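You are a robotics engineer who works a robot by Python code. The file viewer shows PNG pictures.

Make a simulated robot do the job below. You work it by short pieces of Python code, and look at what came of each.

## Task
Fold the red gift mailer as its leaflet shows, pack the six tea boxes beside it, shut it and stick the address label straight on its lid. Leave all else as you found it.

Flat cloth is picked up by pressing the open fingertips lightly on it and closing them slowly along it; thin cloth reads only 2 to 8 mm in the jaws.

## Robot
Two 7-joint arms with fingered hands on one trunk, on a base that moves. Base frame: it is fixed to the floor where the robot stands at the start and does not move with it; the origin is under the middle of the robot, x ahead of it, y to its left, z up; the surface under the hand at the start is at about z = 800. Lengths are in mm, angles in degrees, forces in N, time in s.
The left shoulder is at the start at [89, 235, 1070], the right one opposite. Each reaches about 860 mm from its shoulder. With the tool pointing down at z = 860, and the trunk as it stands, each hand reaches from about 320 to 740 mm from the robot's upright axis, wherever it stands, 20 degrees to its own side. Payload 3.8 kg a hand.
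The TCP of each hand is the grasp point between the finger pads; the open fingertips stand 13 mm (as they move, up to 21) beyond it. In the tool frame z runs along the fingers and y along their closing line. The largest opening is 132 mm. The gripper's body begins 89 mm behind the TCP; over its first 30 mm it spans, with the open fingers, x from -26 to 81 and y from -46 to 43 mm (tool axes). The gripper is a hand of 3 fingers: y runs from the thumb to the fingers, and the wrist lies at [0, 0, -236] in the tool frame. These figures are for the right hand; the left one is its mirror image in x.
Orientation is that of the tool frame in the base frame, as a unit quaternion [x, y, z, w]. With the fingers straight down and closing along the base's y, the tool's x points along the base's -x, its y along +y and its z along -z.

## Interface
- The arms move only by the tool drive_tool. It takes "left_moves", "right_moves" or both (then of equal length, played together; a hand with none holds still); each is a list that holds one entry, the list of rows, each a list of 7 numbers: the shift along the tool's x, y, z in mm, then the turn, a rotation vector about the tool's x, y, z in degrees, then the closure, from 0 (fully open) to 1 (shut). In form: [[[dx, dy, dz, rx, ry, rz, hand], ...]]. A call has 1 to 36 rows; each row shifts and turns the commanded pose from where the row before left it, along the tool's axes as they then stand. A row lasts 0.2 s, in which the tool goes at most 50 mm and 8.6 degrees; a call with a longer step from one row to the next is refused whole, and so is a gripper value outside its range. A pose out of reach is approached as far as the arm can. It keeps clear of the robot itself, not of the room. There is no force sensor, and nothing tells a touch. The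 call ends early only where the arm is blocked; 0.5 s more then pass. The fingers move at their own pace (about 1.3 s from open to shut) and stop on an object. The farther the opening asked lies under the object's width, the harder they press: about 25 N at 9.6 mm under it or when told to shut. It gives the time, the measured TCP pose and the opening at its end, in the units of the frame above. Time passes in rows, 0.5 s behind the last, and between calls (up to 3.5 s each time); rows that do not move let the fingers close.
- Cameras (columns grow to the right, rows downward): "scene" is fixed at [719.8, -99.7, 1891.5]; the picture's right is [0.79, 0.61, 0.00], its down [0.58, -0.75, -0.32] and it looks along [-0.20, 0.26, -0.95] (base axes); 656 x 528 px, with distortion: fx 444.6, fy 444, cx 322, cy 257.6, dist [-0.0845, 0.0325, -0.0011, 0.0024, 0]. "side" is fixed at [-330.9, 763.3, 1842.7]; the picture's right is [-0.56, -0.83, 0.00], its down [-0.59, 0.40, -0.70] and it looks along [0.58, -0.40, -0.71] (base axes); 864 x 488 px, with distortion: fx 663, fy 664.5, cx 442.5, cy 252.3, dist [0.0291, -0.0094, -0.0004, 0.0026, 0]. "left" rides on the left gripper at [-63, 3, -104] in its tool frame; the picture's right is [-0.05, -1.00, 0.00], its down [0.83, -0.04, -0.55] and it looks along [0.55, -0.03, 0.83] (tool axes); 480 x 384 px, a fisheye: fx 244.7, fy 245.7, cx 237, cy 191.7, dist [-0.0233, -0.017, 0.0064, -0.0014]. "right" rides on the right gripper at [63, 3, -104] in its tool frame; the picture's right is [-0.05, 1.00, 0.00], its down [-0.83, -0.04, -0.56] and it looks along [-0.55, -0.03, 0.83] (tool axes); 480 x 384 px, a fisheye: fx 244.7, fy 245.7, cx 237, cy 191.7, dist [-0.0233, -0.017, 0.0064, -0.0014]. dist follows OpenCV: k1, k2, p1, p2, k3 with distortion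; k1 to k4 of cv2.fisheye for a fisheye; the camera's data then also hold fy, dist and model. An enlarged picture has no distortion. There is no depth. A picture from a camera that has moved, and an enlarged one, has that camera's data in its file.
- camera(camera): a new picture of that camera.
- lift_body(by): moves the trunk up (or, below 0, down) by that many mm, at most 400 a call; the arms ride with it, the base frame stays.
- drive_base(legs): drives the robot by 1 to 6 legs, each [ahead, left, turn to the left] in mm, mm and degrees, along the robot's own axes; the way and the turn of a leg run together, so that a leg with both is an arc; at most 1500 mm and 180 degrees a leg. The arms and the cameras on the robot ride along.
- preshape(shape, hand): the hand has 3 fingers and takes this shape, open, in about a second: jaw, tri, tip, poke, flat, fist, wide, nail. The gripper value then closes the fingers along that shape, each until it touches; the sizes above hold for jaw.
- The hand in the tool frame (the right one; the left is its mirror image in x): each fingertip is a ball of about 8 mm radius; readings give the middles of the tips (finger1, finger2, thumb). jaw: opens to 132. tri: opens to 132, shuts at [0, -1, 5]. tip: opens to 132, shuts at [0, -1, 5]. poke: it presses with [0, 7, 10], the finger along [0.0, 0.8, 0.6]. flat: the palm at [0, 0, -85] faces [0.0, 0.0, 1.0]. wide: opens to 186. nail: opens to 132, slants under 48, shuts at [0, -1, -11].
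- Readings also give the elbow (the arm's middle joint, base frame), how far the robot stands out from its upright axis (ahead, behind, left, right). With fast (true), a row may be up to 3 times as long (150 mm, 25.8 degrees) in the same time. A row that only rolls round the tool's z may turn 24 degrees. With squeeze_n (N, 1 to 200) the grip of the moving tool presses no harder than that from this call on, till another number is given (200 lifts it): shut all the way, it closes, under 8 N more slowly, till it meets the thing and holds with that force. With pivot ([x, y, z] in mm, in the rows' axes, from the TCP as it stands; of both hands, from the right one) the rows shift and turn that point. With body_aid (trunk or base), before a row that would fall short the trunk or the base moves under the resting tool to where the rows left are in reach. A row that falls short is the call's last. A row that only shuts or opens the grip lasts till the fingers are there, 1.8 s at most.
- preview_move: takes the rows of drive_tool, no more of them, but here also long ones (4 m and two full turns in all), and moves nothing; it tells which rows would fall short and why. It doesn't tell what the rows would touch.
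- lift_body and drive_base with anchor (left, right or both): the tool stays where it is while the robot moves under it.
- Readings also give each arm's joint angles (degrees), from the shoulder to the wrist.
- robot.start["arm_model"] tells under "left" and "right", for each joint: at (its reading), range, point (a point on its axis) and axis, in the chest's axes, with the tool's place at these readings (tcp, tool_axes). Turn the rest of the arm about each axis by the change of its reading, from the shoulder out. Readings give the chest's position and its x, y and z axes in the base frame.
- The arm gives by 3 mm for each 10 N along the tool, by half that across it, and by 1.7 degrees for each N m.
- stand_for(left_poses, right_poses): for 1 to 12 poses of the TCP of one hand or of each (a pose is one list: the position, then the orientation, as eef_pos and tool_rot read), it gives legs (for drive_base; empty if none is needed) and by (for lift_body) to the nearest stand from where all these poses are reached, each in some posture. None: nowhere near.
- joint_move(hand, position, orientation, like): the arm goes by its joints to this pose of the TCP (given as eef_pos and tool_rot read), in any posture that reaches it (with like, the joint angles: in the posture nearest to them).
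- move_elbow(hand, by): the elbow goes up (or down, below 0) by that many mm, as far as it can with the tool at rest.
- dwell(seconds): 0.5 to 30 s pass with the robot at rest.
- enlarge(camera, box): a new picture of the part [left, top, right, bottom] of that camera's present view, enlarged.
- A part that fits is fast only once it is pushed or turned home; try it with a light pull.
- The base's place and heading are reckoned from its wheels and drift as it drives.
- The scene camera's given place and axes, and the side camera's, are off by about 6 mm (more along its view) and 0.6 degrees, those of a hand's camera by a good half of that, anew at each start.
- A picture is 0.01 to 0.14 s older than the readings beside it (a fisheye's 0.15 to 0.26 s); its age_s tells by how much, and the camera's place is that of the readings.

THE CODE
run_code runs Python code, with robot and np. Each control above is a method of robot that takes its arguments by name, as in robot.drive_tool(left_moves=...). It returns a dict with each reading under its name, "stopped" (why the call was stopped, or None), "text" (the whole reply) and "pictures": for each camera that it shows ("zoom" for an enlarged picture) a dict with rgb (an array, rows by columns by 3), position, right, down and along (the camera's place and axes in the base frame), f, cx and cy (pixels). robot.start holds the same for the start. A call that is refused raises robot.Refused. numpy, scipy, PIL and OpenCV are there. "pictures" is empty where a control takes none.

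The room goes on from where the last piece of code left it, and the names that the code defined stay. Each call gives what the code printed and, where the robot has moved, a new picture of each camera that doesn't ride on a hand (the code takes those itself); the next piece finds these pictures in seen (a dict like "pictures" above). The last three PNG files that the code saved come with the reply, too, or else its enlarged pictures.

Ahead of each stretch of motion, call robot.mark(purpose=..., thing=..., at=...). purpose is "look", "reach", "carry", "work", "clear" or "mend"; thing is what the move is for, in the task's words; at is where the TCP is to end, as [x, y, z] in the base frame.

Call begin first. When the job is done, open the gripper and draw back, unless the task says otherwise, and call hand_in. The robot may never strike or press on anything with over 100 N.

Request:
begin()

```text
The code runs in /workdir/runs/start0.
clock: 0.0
left_eef_pos: [427.3, 421.5, 1062.0]
left_tool_rot: [0.0, 1.0, 0.0, 0.0]
left_width: 131.8
left_shape: jaw
left_fingertips: [[-11.8, 73.6, 5.2], [12.0, 73.8, 4.9], [-0.1, -74.6, 4.8]]
left_joint angles: [105.0, 102.6, -46.2, 99.2, -69.6, 115.2, -59.7]
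left_elbow: [182.1, 534.2, 1161.1]
right_eef_pos: [371.8, 26.5, 1053.9]
right_tool_rot: [0.001, 1.0, 0.0, 0.0]
right_width: 131.9
right_shape: jaw
right_fingertips: [[11.4, 73.9, 5.0], [-12.7, 74.0, 5.1], [0.8, -75.2, 4.5]]
right_joint angles: [127.2, 34.1, -49.6, 101.6, 109.3, -113.9, 12.7]
right_elbow: [400.0, -238.1, 1161.0]
trunk travel left (down, up): [-368.0, 114.0]
robot x, y, heading: [-0.3, 1.6, -0.0]
stands out: [513.0, 280.0, 599.0, 312.0]
chest position: [42.9, 0.3, 1066.9]
chest axes: [[0.8871, 0.0, -0.4617], [0.0, 1.0, 0.0], [0.4617, 0.0, 0.8871]]
at 0 s; pictures: scene, side
```

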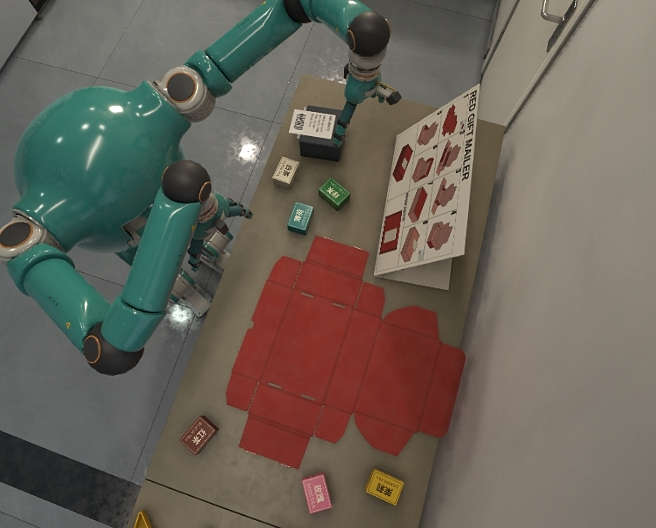

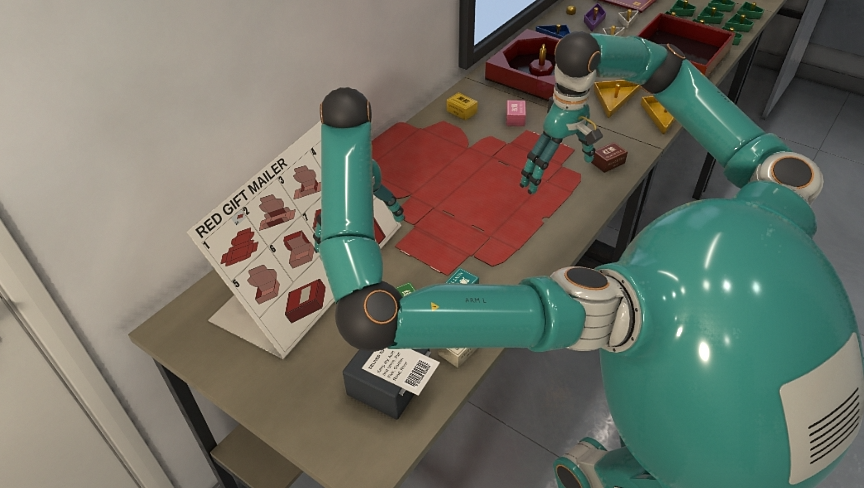

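```python
from PIL import Image
import cv2
print(robot.start.keys())
print(robot.start['arm_model'])
r=robot.enlarge(camera='scene',box=[365,75,495,290])
print(r['text'])
z=r['pictures']['zoom']; print({k:(v if k!='rgb' else v.shape) for k,v in z.items()})
Image.fromarray(np.rot90(z['rgb'],1)).save('a.png')
r=robot.enlarge(camera='side',box=[180,120,400,370])
Image.fromarray(r['pictures']['zoom']['rgb']).save('b.png')
r=robot.enlarge(camera='scene',box=[210,225,480,480])
Image.fromarray(r['pictures']['zoom']['rgb']).save('c.png')
```

```text
dict_keys(['stopped', 'text', 'clock', 'left_eef_pos', 'left_tool_rot', 'left_width', 'left_shape', 'left_fingertips', 'left_joint angles', 'left_elbow', 'right_eef_pos', 'right_tool_rot', 'right_width', 'right_shape', 'right_fingertips', 'right_joint angles', 'right_elbow', 'trunk travel left (down, up)', 'robot x, y, heading', 'stands out', 'chest position', 'chest axes', 'pictures', 'arm_model'])
{'left': {'at': [104.99, 102.57, -46.22, 99.22, -69.61, 115.16, -59.73], 'range': [[-66.0, 170.0], [-23.0, 147.0], [-147.0, 147.0], [2.0, 144.0], [-164.0, 164.0], [-115.0, 115.0], [-172.0, 172.0]], 'point': [[20.0, 173.9, 0.0], [39.7, 235.3, 24.5], [47.2, 326.8, 54.9], [80.0, 531.2, 149.5], [132.1, 514.0, 232.8], [232.7, 421.8, 382.3], [258.1, 421.8, 333.5]], 'axis': [[0.0, -0.9553, -0.2955], [-0.2586, -0.2855, 0.9228], [-0.0777, -0.9461, -0.3144], [0.8529, 0.1002, -0.5124], [-0.4972, 0.4556, -0.7384], [0.4466, 0.864, 0.2325], [-0.4619, 0.0002, 0.8869]], 'slides': [False, False, False, False, False, False, False], 'tcp': [341.9, 421.8, 172.6], 'tool_axes': [[-0.8869, -0.0007, -0.4619], [-0.0006, 1.0, -0.0005], [0.4619, -0.0002, -0.8869]]}, 'right': {'at': [127.18, 34.09, -49.63, 101.64, 109.32, -113.92, 12.71], 'range': [[-66.0, 170.0],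 [-23.0, 147.0], [-147.0, 147.0], [2.0, 144.0], [-164.0, 164.0], [-115.0, 115.0], [-172.0, 172.0]], 'point': [[20.0, -173.9, 0.0], [36.3, -233.2, 31.3], [110.0, -243.6, 93.0], [275.7, -241.4, 249.1], [261.8, -154.3, 295.5], [188.0, 26.2, 349.8], [213.4, 26.2, 301.0]], 'axis': [[0.0, -0.9553, 0.2955], [0.6044, -0.2354, -0.7611], [0.7623, -0.1069, 0.6384], [-0.6105, -0.4463, 0.6543], [-0.3643, 0.8918, 0.2683], [0.8656, 0.218, 0.4508], [0.4617, 0.0008, -0.887]], 'slides': [False, False, False, False, False, False, False], 'tcp': [297.2, 26.3, 140.2], 'tool_axes': [[-0.887, 0.002, -0.4617], [0.0014, 1.0, 0.0016], [0.4617, 0.0008, -0.887]]}}
2.40 times; it has an f, cx and cy of its own
{'position': array([ 719.8,  -99.7, 1891.5]), 'right': array([0.7887, 0.6148, 0.    ]), 'down': array([ 0.5815, -0.746 , -0.3246]), 'along': array([-0.1996,  0.256 , -0.9458]), 'f': 1067.7, 'cx': 64.3, 'cy': 448.4, 'age_s': 0.017, 'rgb': (527, 656, 3)}
at 0 s; pictures: a.png, b.png, c.png
```

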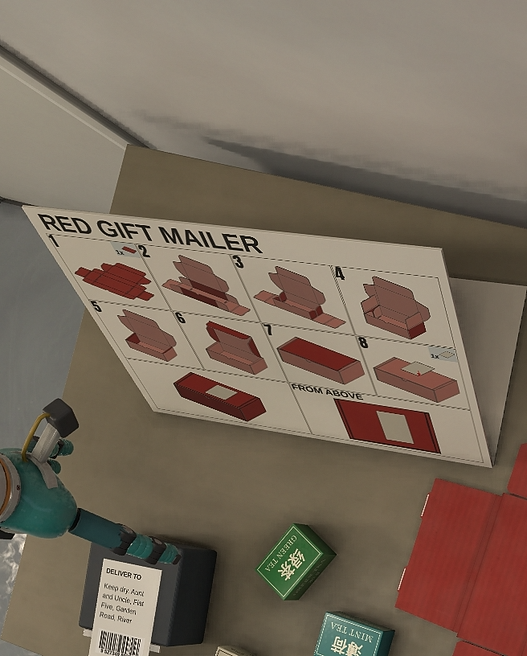

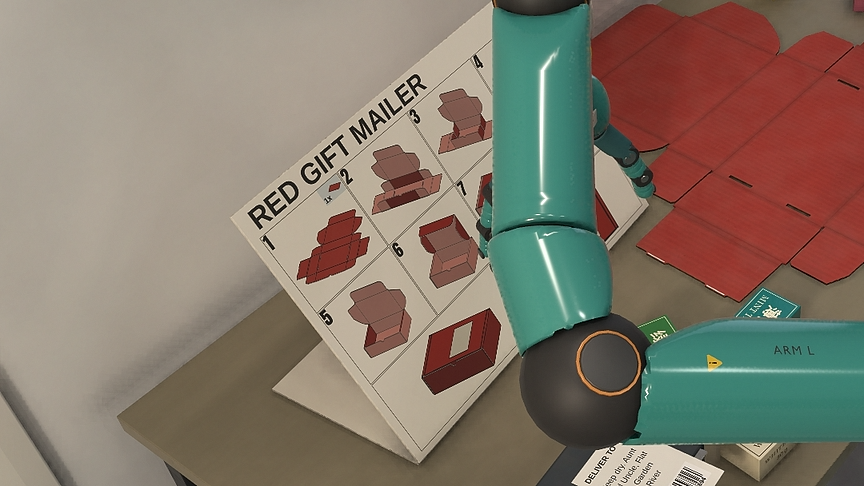

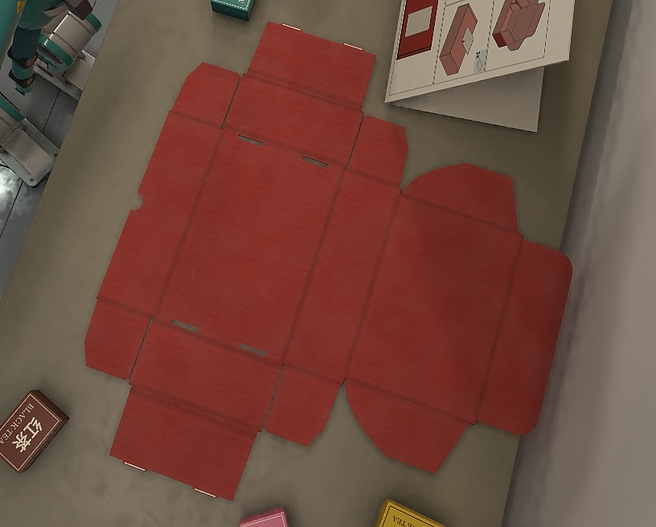

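```python
def zoom(cam,box):
    r=robot.enlarge(camera=cam,box=box); return r['pictures']['zoom']
for n,b in zip('abc',[[400,80,490,170],[385,140,480,215],[370,190,475,285]]):
    z=zoom('scene',b)
    im=np.rot90(z['rgb'],1)
    Image.fromarray(im).resize((im.shape[1]*3//2,im.shape[0]*3//2),Image.LANCZOS).save(n+'.png')
```

```text
at 0 s; pictures: a.png, b.png, c.png
```

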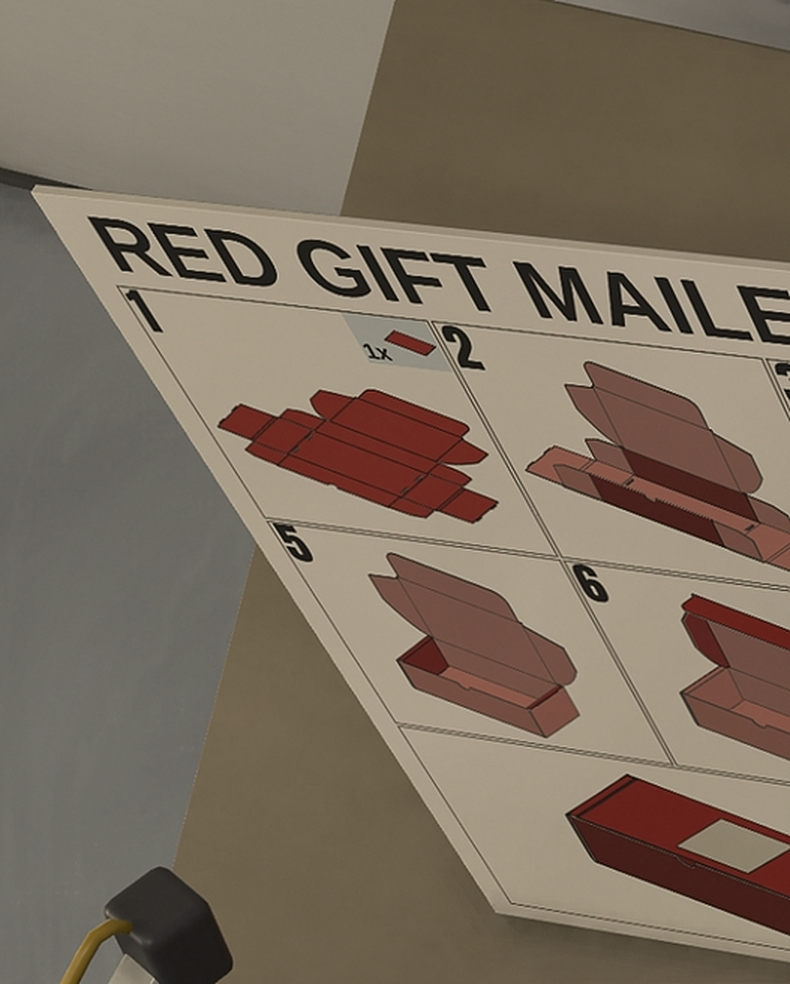

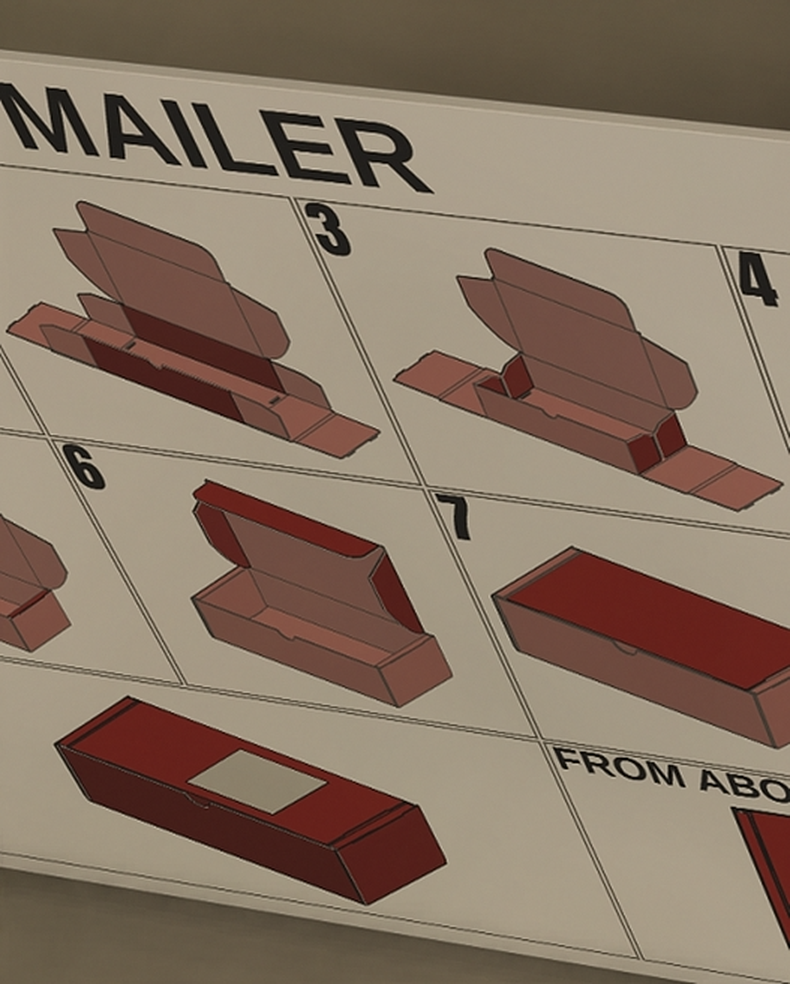

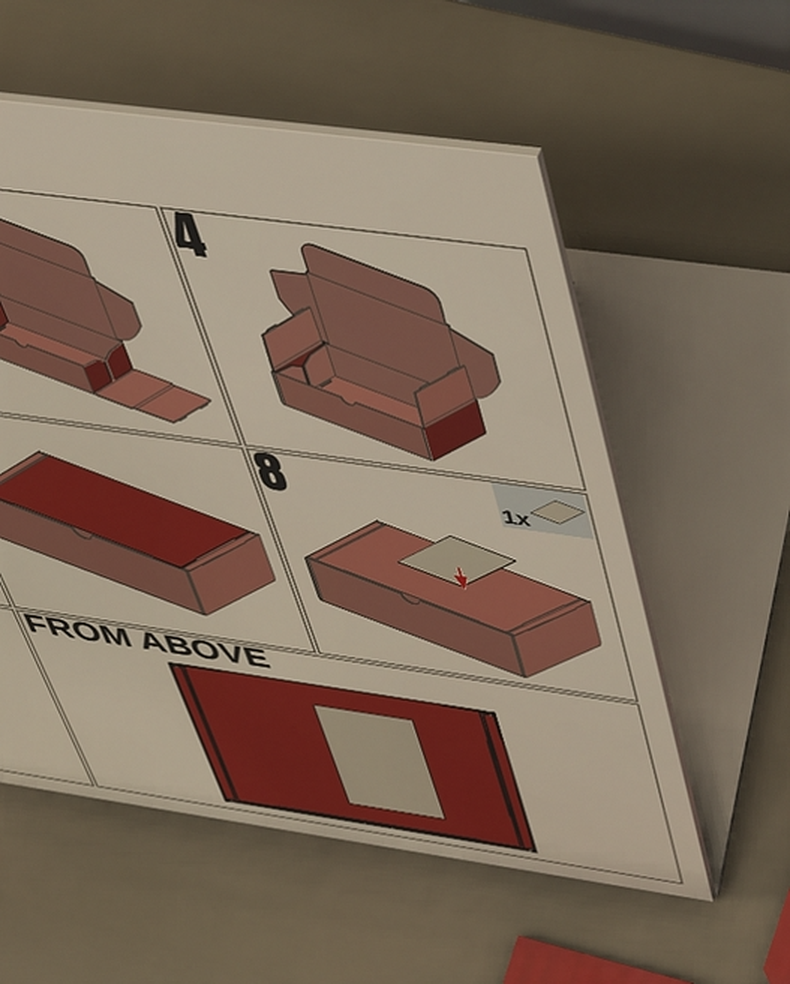

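```python
import numpy as np, cv2
from PIL import Image, ImageDraw
from scipy.spatial.transform import Rotation as Rot
print({k:(v if k!='rgb' else v.shape) for k,v in robot.start['pictures']['scene'].items()})
def proj(p,P):
    P=np.asarray(P,float); sh=P.shape[:-1]; P=P.reshape(-1,3)
    d=P-p['position']; X=d@p['right']; Y=d@p['down']; Z=d@p['along']
    x=X/Z;y=Y/Z
    fx=p['f']; fy=p.get('fy',fx)
    dist=p.get('dist')
    if dist is not None:
        if 'fish' in str(p.get('model','')):
            r=np.hypot(X,Y); th=np.arctan2(r,Z); k=dist
            td=th*(1+k[0]*th**2+k[1]*th**4+k[2]*th**6+k[3]*th**8)
            x=X/np.maximum(r,1e-9)*td; y=Y/np.maximum(r,1e-9)*td
        else:
            k1,k2,p1,p2,k3=dist; r2=x*x+y*y; s=1+k1*r2+k2*r2*r2+k3*r2**3
            x,y=x*s+2*p1*x*y+p2*(r2+2*x*x), y*s+p1*(r2+2*y*y)+2*p2*x*y
    return np.stack([fx*x+p['cx'],fy*y+p['cy']],-1).reshape(*sh,2)
def ray(p,u,v):
    fx=p['f']; fy=p.get('fy',fx); dist=p.get('dist')
    x=(u-p['cx'])/fx; y=(v-p['cy'])/fy
    if dist is not None:
        K=np.array([[fx,0,p['cx']],[0,fy,p['cy']],[0,0,1.]])
        pt=np.array([[[u,v]]],float)
        if 'fish' in str(p.get('model','')):
            x,y=cv2.fisheye.undistortPoints(pt,K,np.array(dist,float))[0,0]
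        else: x,y=cv2.undistortPoints(pt,K,np.array(dist,float))[0,0]
    d=x*np.array(p['right'])+y*np.array(p['down'])+np.array(p['along'])
    return d/np.linalg.norm(d)
def onz(p,u,v,z):
    d=ray(p,u,v); o=np.array(p['position']); return o+d*(z-o[2])/d[2]
def tri(obs):
    A=np.zeros((3,3));b=np.zeros(3)
    for p,u,v in obs:
        d=ray(p,u,v);M=np.eye(3)-np.outer(d,d);A+=M;b+=M@p['position']
    X=np.linalg.solve(A,b)
    return X,[np.linalg.norm(np.cross(X-p['position'],ray(p,u,v))) for p,u,v in obs]
def ortho(p,x0,x1,y0,y1,z,s=2,grid=50):
    # up = +x, left=+y
    H=int((x1-x0)*s);W=int((y1-y0)*s)
    xs=x1-(np.arange(H)+.5)/s; ys=y1-(np.arange(W)+.5)/s
    X,Y=np.meshgrid(xs,ys,indexing='ij')
    uv=proj(p,np.stack([X,Y,np.full_like(X,z)],-1)).astype(np.float32)
    im=cv2.remap(p['rgb'],uv[...,0],uv[...,1],cv2.INTER_CUBIC)
    if grid:
        im=im.copy(); ov=im.copy()
        for x in range(int(np.ceil(x0/grid))*grid,int(x1)+1,grid):
            r=int(round((x1-x)*s-.5)); cv2.line(ov,(0,r),(W,r),(0,255,255),1); cv2.putText(im,str(x),(2,r-2),0,.4,(255,255,0),1);cv2.putText(ov,str(x),(2,r-2),0,.4,(255,255,0),1)
        for y in range(int(np.ceil(y0/grid))*grid,int(y1)+1,grid):
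            c=int(round((y1-y)*s-.5)); cv2.line(ov,(c,0),(c,H),(0,255,255),1); cv2.putText(im,str(y),(c+2,12),0,.4,(255,255,0),1);cv2.putText(ov,str(y),(c+2,12),0,.4,(255,255,0),1)
        im=cv2.addWeighted(im,.75,ov,.25,0)
    return im
def save(im,n): Image.fromarray(im).save(n+'.png')
S0=robot.start['pictures']['scene']; D0=robot.start['pictures']['side']
save(ortho(S0,300,1100,-600,600,800,1),'a')
save(ortho(D0,300,1100,-600,600,800,1),'b')
```

```text
{'position': array([ 719.8,  -99.7, 1891.5]), 'right': array([0.7887, 0.6148, 0.    ]), 'down': array([ 0.5815, -0.746 , -0.3246]), 'along': array([-0.1996,  0.256 , -0.9458]), 'f': 444.6, 'cx': 322.0, 'cy': 257.6, 'fy': 444.0, 'dist': array([-0.0845,  0.0325, -0.0011,  0.0024,  0.    ]), 'model': 'radial', 'age_s': 0.017, 'rgb': (528, 656, 3)}
at 0 s; pictures: a.png, b.png
```

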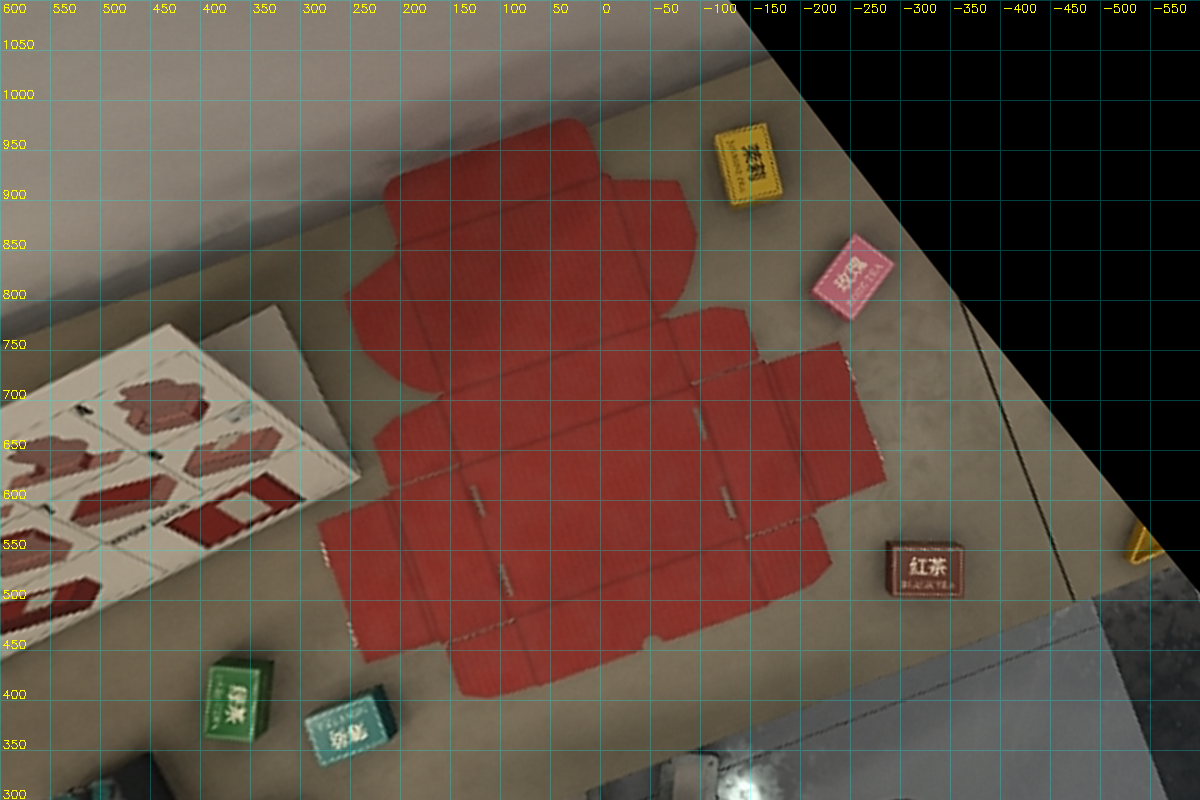

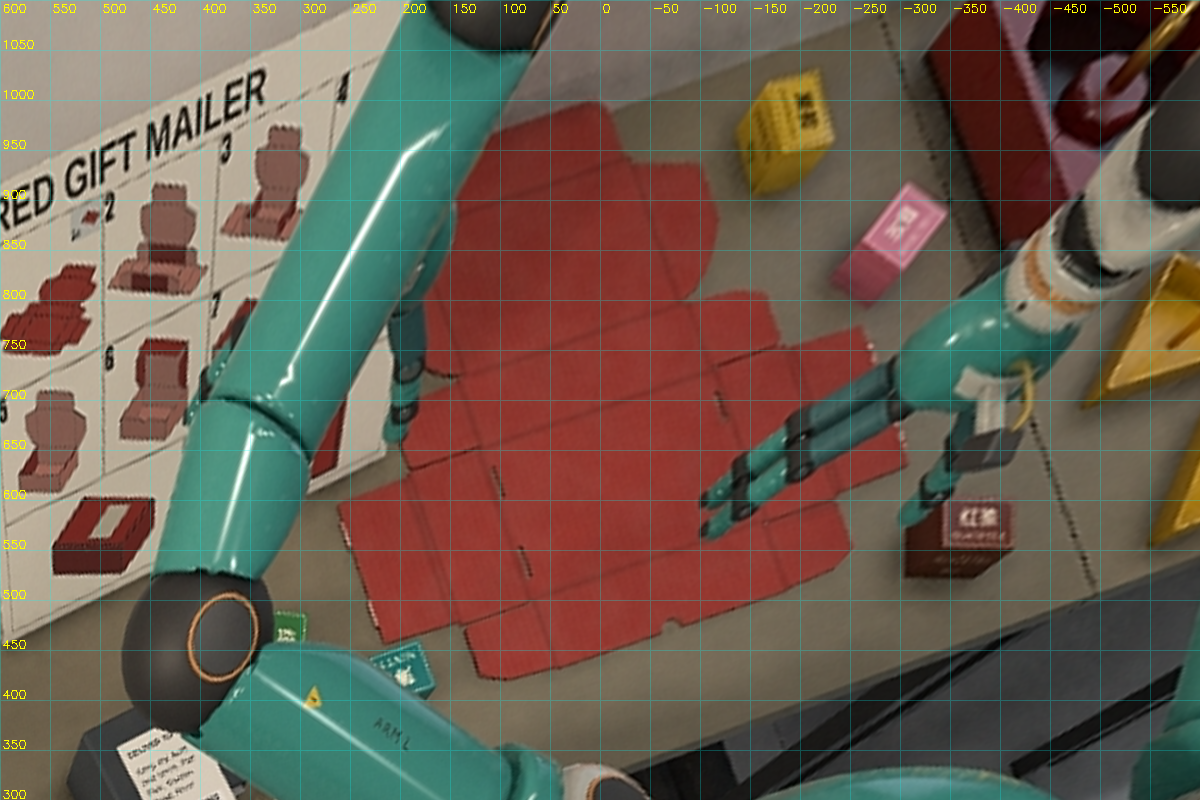

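```python
def cam(c): return robot.camera(camera=c)['pictures'][c]
L0=cam('left');R0=cam('right')
print({k:(v if k!='rgb' else v.shape) for k,v in R0.items()})
save(cv2.resize(L0['rgb'],None,fx=2,fy=2,interpolation=cv2.INTER_CUBIC),'a');save(cv2.resize(R0['rgb'],None,fx=2,fy=2,interpolation=cv2.INTER_CUBIC),'b')
save(ortho(R0,200,1000,-600,600,800,1),'c')
```

```text
{'position': array([ 307.2,   29.5, 1156.4]), 'right': array([5.440e-02, 9.985e-01, 2.000e-04]), 'down': array([ 0.8311, -0.0454,  0.5543]), 'along': array([ 0.5535, -0.03  , -0.8323]), 'f': 244.7, 'cx': 237.0, 'cy': 191.7, 'fy': 245.7, 'dist': array([-0.0233, -0.017 ,  0.0064, -0.0014]), 'model': 'fisheye', 'age_s': 0.168, 'rgb': (384, 480, 3)}
at 0 s; pictures: a.png, b.png, c.png
```

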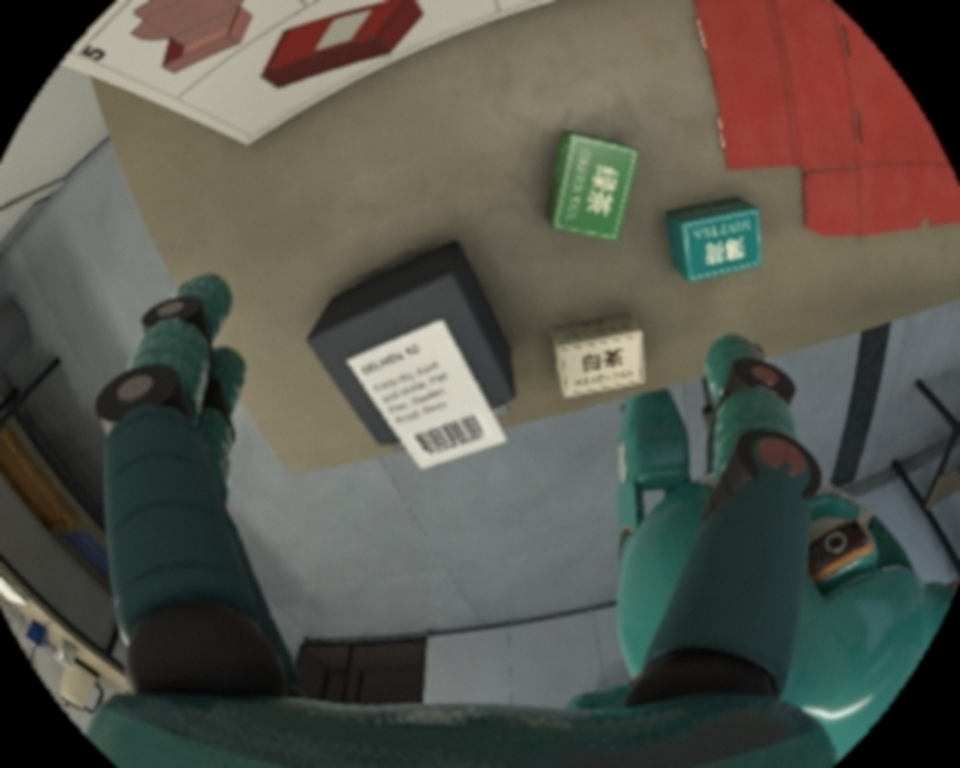

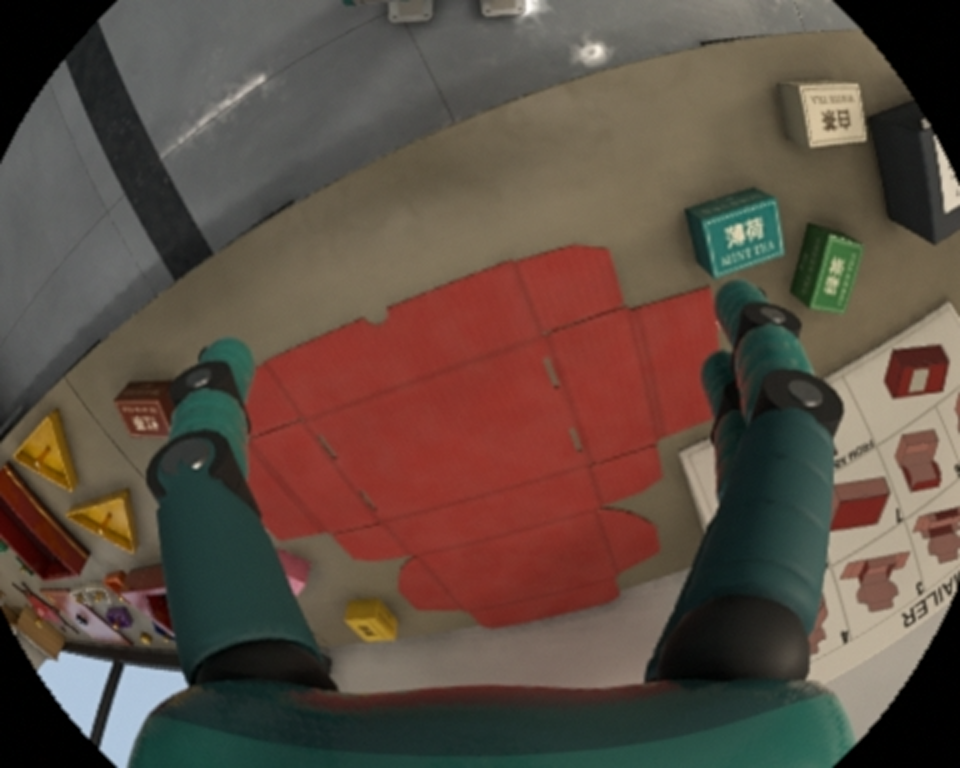

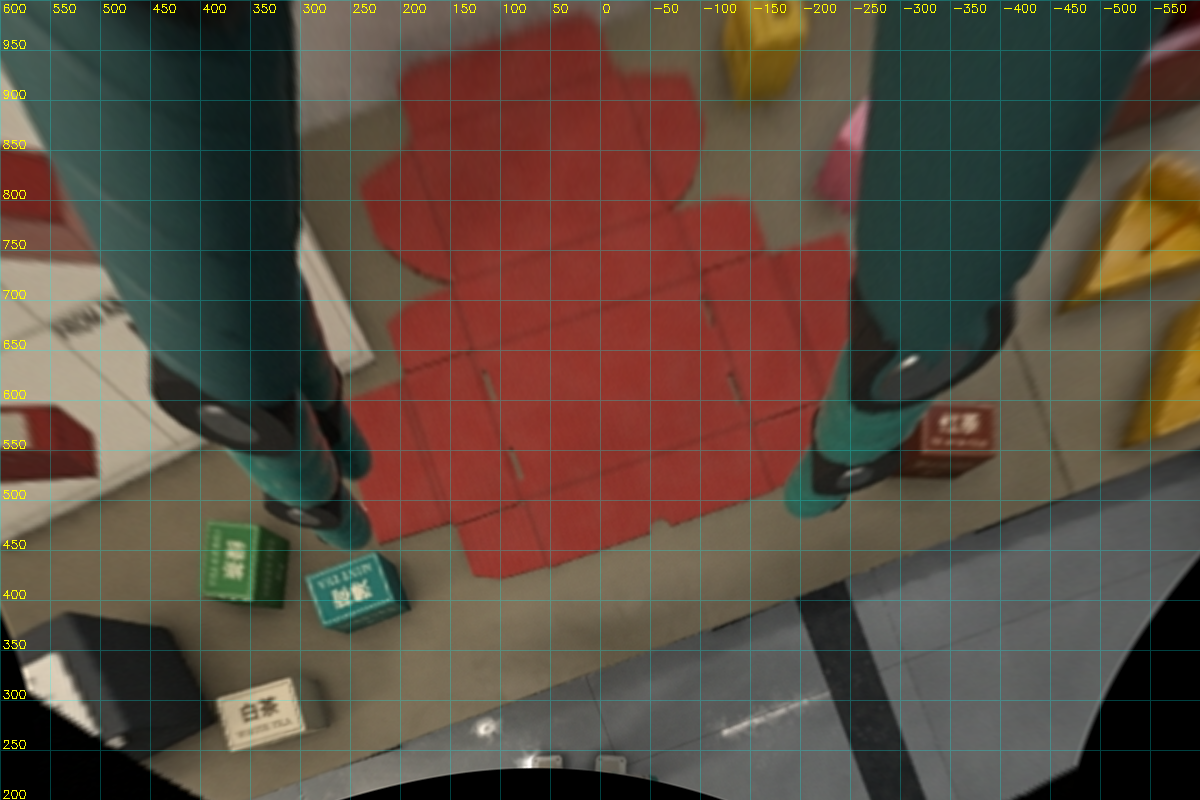

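```python
SIZES={'scene':(656,528),'side':(864,488),'left':(480,384),'right':(480,384)}
def zoom(c,box):
    return robot.enlarge(camera=c,box=[int(round(b)) for b in box])['pictures']['zoom']
z=zoom('right',[180,120,340,248]); print({k:(v if k!='rgb' else v.shape) for k,v in z.items()})
save(z['rgb'],'a')
z=zoom('scene',[290,230,400,318]); print({k:(v if k!='rgb' else v.shape) for k,v in z.items()})
save(z['rgb'],'b')
z=zoom('scene',[230,380,340,468]); save(z['rgb'],'c')
```

```text
{'position': array([ 307.2,   29.5, 1156.4]), 'right': array([5.440e-02, 9.985e-01, 2.000e-04]), 'down': array([ 0.8311, -0.0454,  0.5543]), 'along': array([ 0.5535, -0.03  , -0.8323]), 'f': 674.8, 'cx': 165.4, 'cy': 264.4, 'age_s': 0.168, 'rgb': (480, 480, 3)}
{'position': array([ 719.8,  -99.7, 1891.5]), 'right': array([0.7887, 0.6148, 0.    ]), 'down': array([ 0.5815, -0.746 , -0.3246]), 'along': array([-0.1996,  0.256 , -0.9458]), 'f': 2643.5, 'cx': 191.0, 'cy': 165.2, 'age_s': 0.017, 'rgb': (527, 656, 3)}
at 0 s; pictures: a.png, b.png, c.png
```

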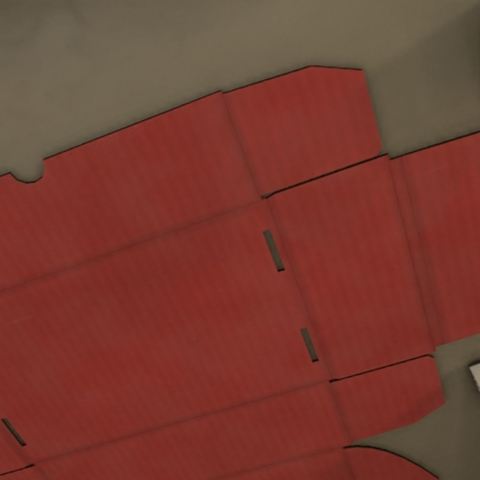

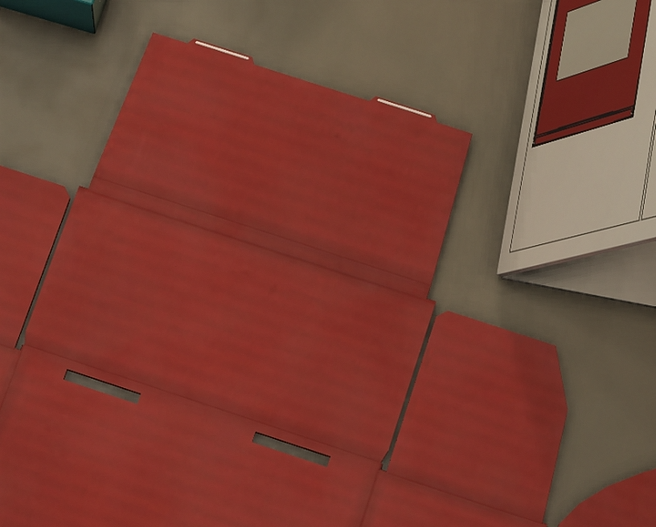

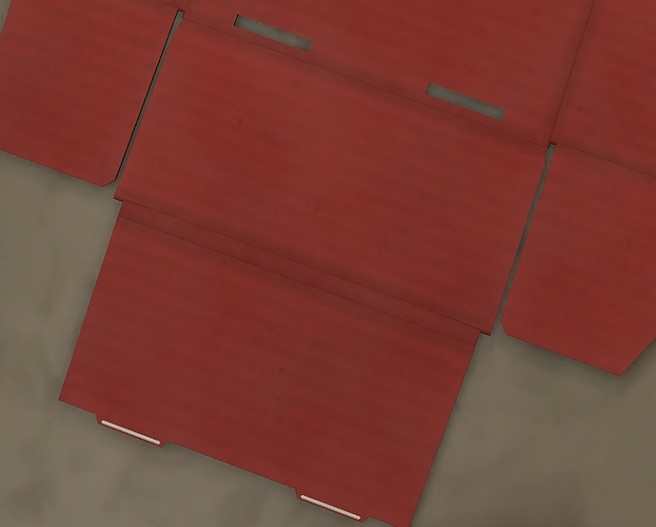

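```python
def tiles(c,box,mag=4):
    W,H=SIZES[c]; w=W/mag;h=H/mag
    out=[]
    nx=max(1,int(np.ceil((box[2]-box[0]-w*.1)/(w*.9)))); ny=max(1,int(np.ceil((box[3]-box[1]-h*.1)/(h*.9))))
    for cx in (np.linspace(box[0]+w/2,box[2]-w/2,nx) if nx>1 else [(box[0]+box[2])/2]):
        for cy in (np.linspace(box[1]+h/2,box[3]-h/2,ny) if ny>1 else [(box[1]+box[3])/2]):
            b=[max(0,cx-w/2),max(0,cy-h/2),min(W,cx+w/2),min(H,cy+h/2)]
            try: out.append(zoom(c,b))
            except Exception as e: print('x',b,e)
    return out
def sample(ps,P):
    if isinstance(ps,dict): ps=[ps]
    out=np.zeros(P.shape[:-1]+(3,),np.uint8); best=np.zeros(P.shape[:-1])
    for p in ps:
        uv=proj(p,P).astype(np.float32); H,W=p['rgb'].shape[:2]
        m=np.minimum(np.minimum(uv[...,0],W-1-uv[...,0]),np.minimum(uv[...,1],H-1-uv[...,1]))
        m=np.where((P-p['position'])@p['along']>0,m,-1)
        k=m>best
        if k.any():
            im=cv2.remap(p['rgb'],uv[...,0],uv[...,1],cv2.INTER_CUBIC); out[k]=im[k]; best[k]=m[k]
    return out
def frame(x,y,deg,z=0):
    T=np.eye(4);T[:3,:3]=Rot.from_euler('z',deg,degrees=True).as_matrix();T[:3,3]=[x,y,z];return T
def tp(T,P): return np.asarray(P,float)@T[:3,:3].T+T[:3,3]
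def ortho(ps,x0,x1,y0,y1,z,s=2,grid=50,T=np.eye(4),gain=1.0,alpha=.25):
    H=int((x1-x0)*s);W=int((y1-y0)*s)
    xs=x1-(np.arange(H)+.5)/s; ys=y1-(np.arange(W)+.5)/s
    X,Y=np.meshgrid(xs,ys,indexing='ij')
    im=sample(ps,tp(T,np.stack([X,Y,np.full_like(X,z)],-1)))
    if gain!=1: im=np.clip(im*gain,0,255).astype(np.uint8)
    if grid:
        ov=im.copy()
        for x in range(int(np.ceil(x0/grid))*grid,int(x1)+1,grid):
            r=int(round((x1-x)*s-.5)); cv2.line(ov,(0,r),(W,r),(0,255,255),1)
            for q in (im,ov): cv2.putText(q,str(x),(2,r-2),0,.4,(255,255,0),1)
        for y in range(int(np.ceil(y0/grid))*grid,int(y1)+1,grid):
            c=int(round((y1-y)*s-.5)); cv2.line(ov,(c,0),(c,H),(0,255,255),1)
            for q in (im,ov): cv2.putText(q,str(y),(c+2,12),0,.4,(255,255,0),1)
        im=cv2.addWeighted(im,1-alpha,ov,alpha,0)
    return im
TS0=tiles('scene',[140,60,520,528],5)
TD0=tiles('side',[180,70,680,440],4)
TR0=tiles('right',[40,10,470,340],3)
TL0=tiles('left',[100,0,480,260],3)
print(len(TS0),len(TD0),len(TR0),len(TL0))
save(ortho(TS0,380,1020,-330,330,802,1.8,gain=1.3),'a')
save(ortho(TR0,380,1020,-330,330,802,1.8,gain=1.3),'b')
save(ortho(TD0,380,1020,-330,330,802,1.8,gain=1.3),'c')
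```

```text
20 12 9 9
at 0 s; pictures: a.png, b.png, c.png
```

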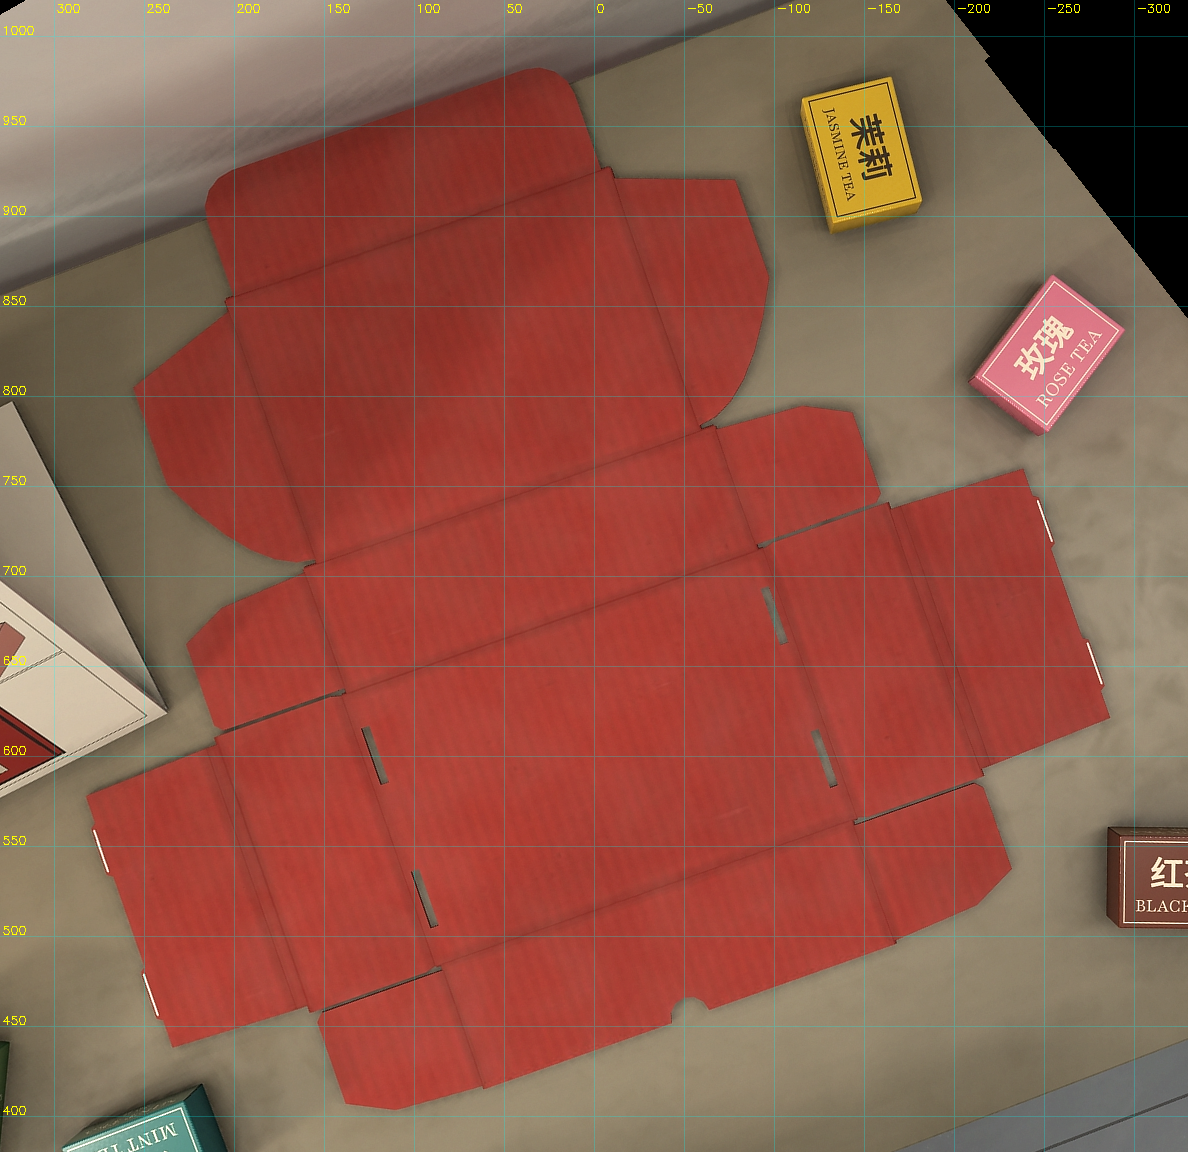

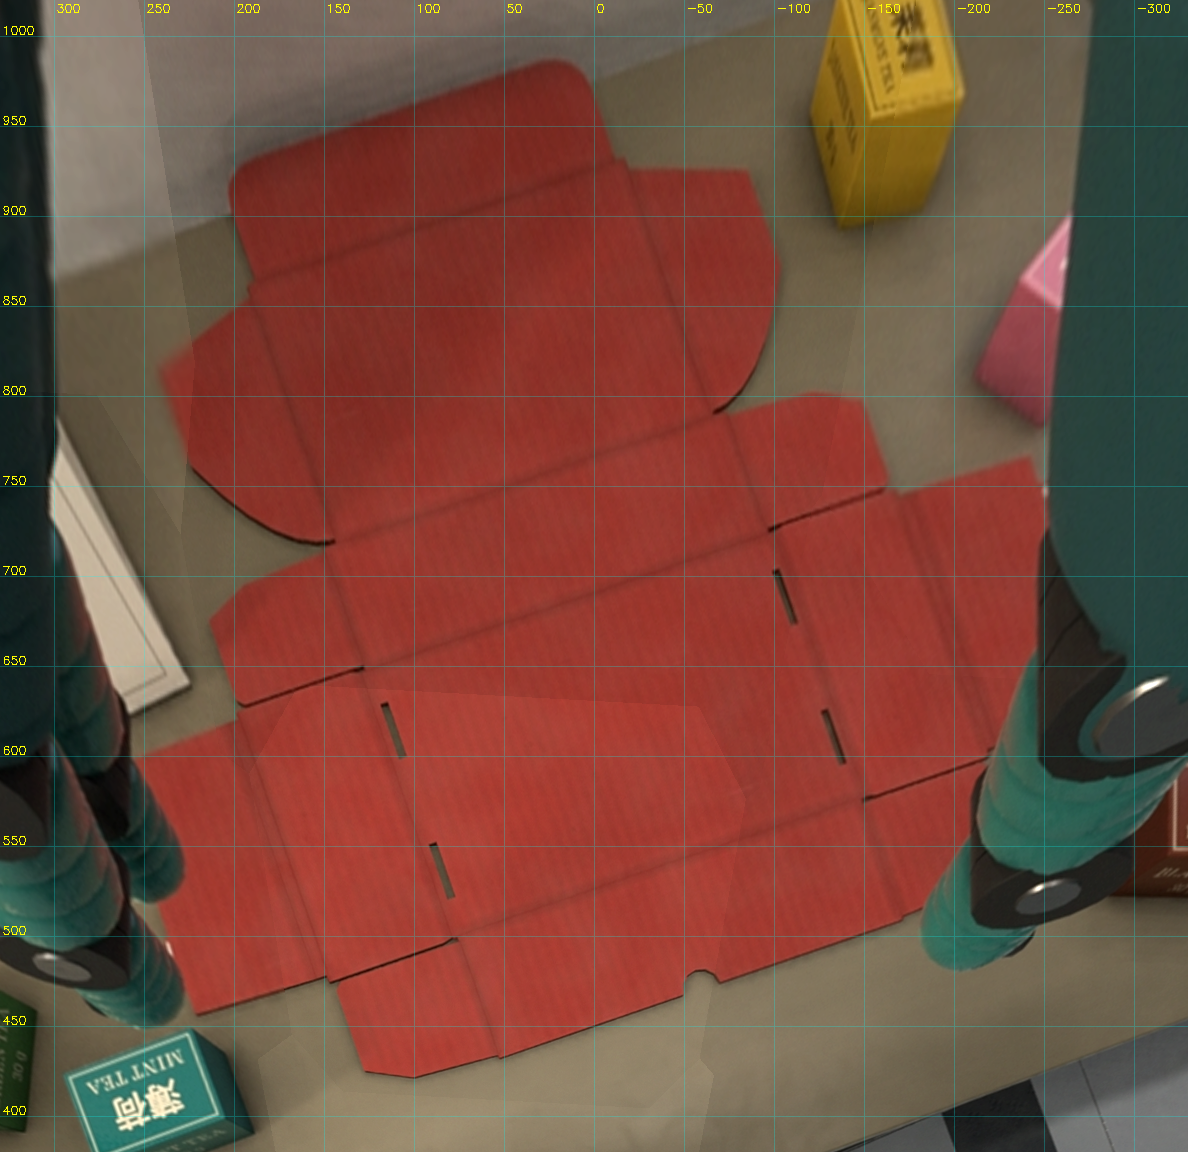

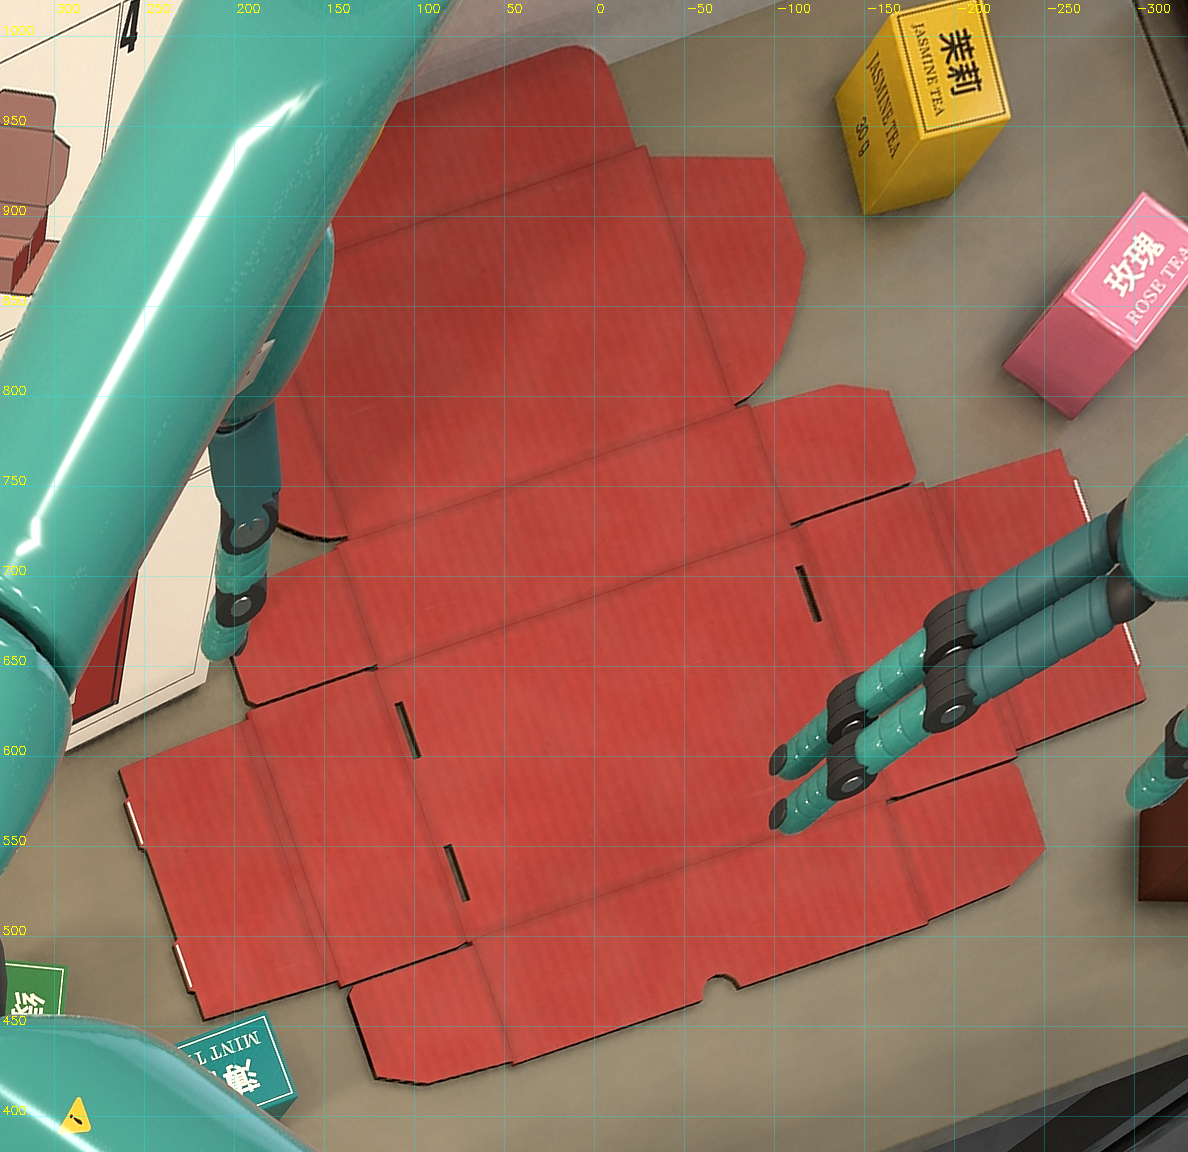

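```python
save(ortho(TS0,150,650,50,700,802,1.8,gain=1.3),'a')
save(ortho(TL0,150,650,50,700,802,1.8,gain=1.3),'b')
save(ortho(TR0,150,650,50,700,802,1.8,gain=1.3),'c')
```

```text
at 0 s; pictures: a.png, b.png, c.png
```

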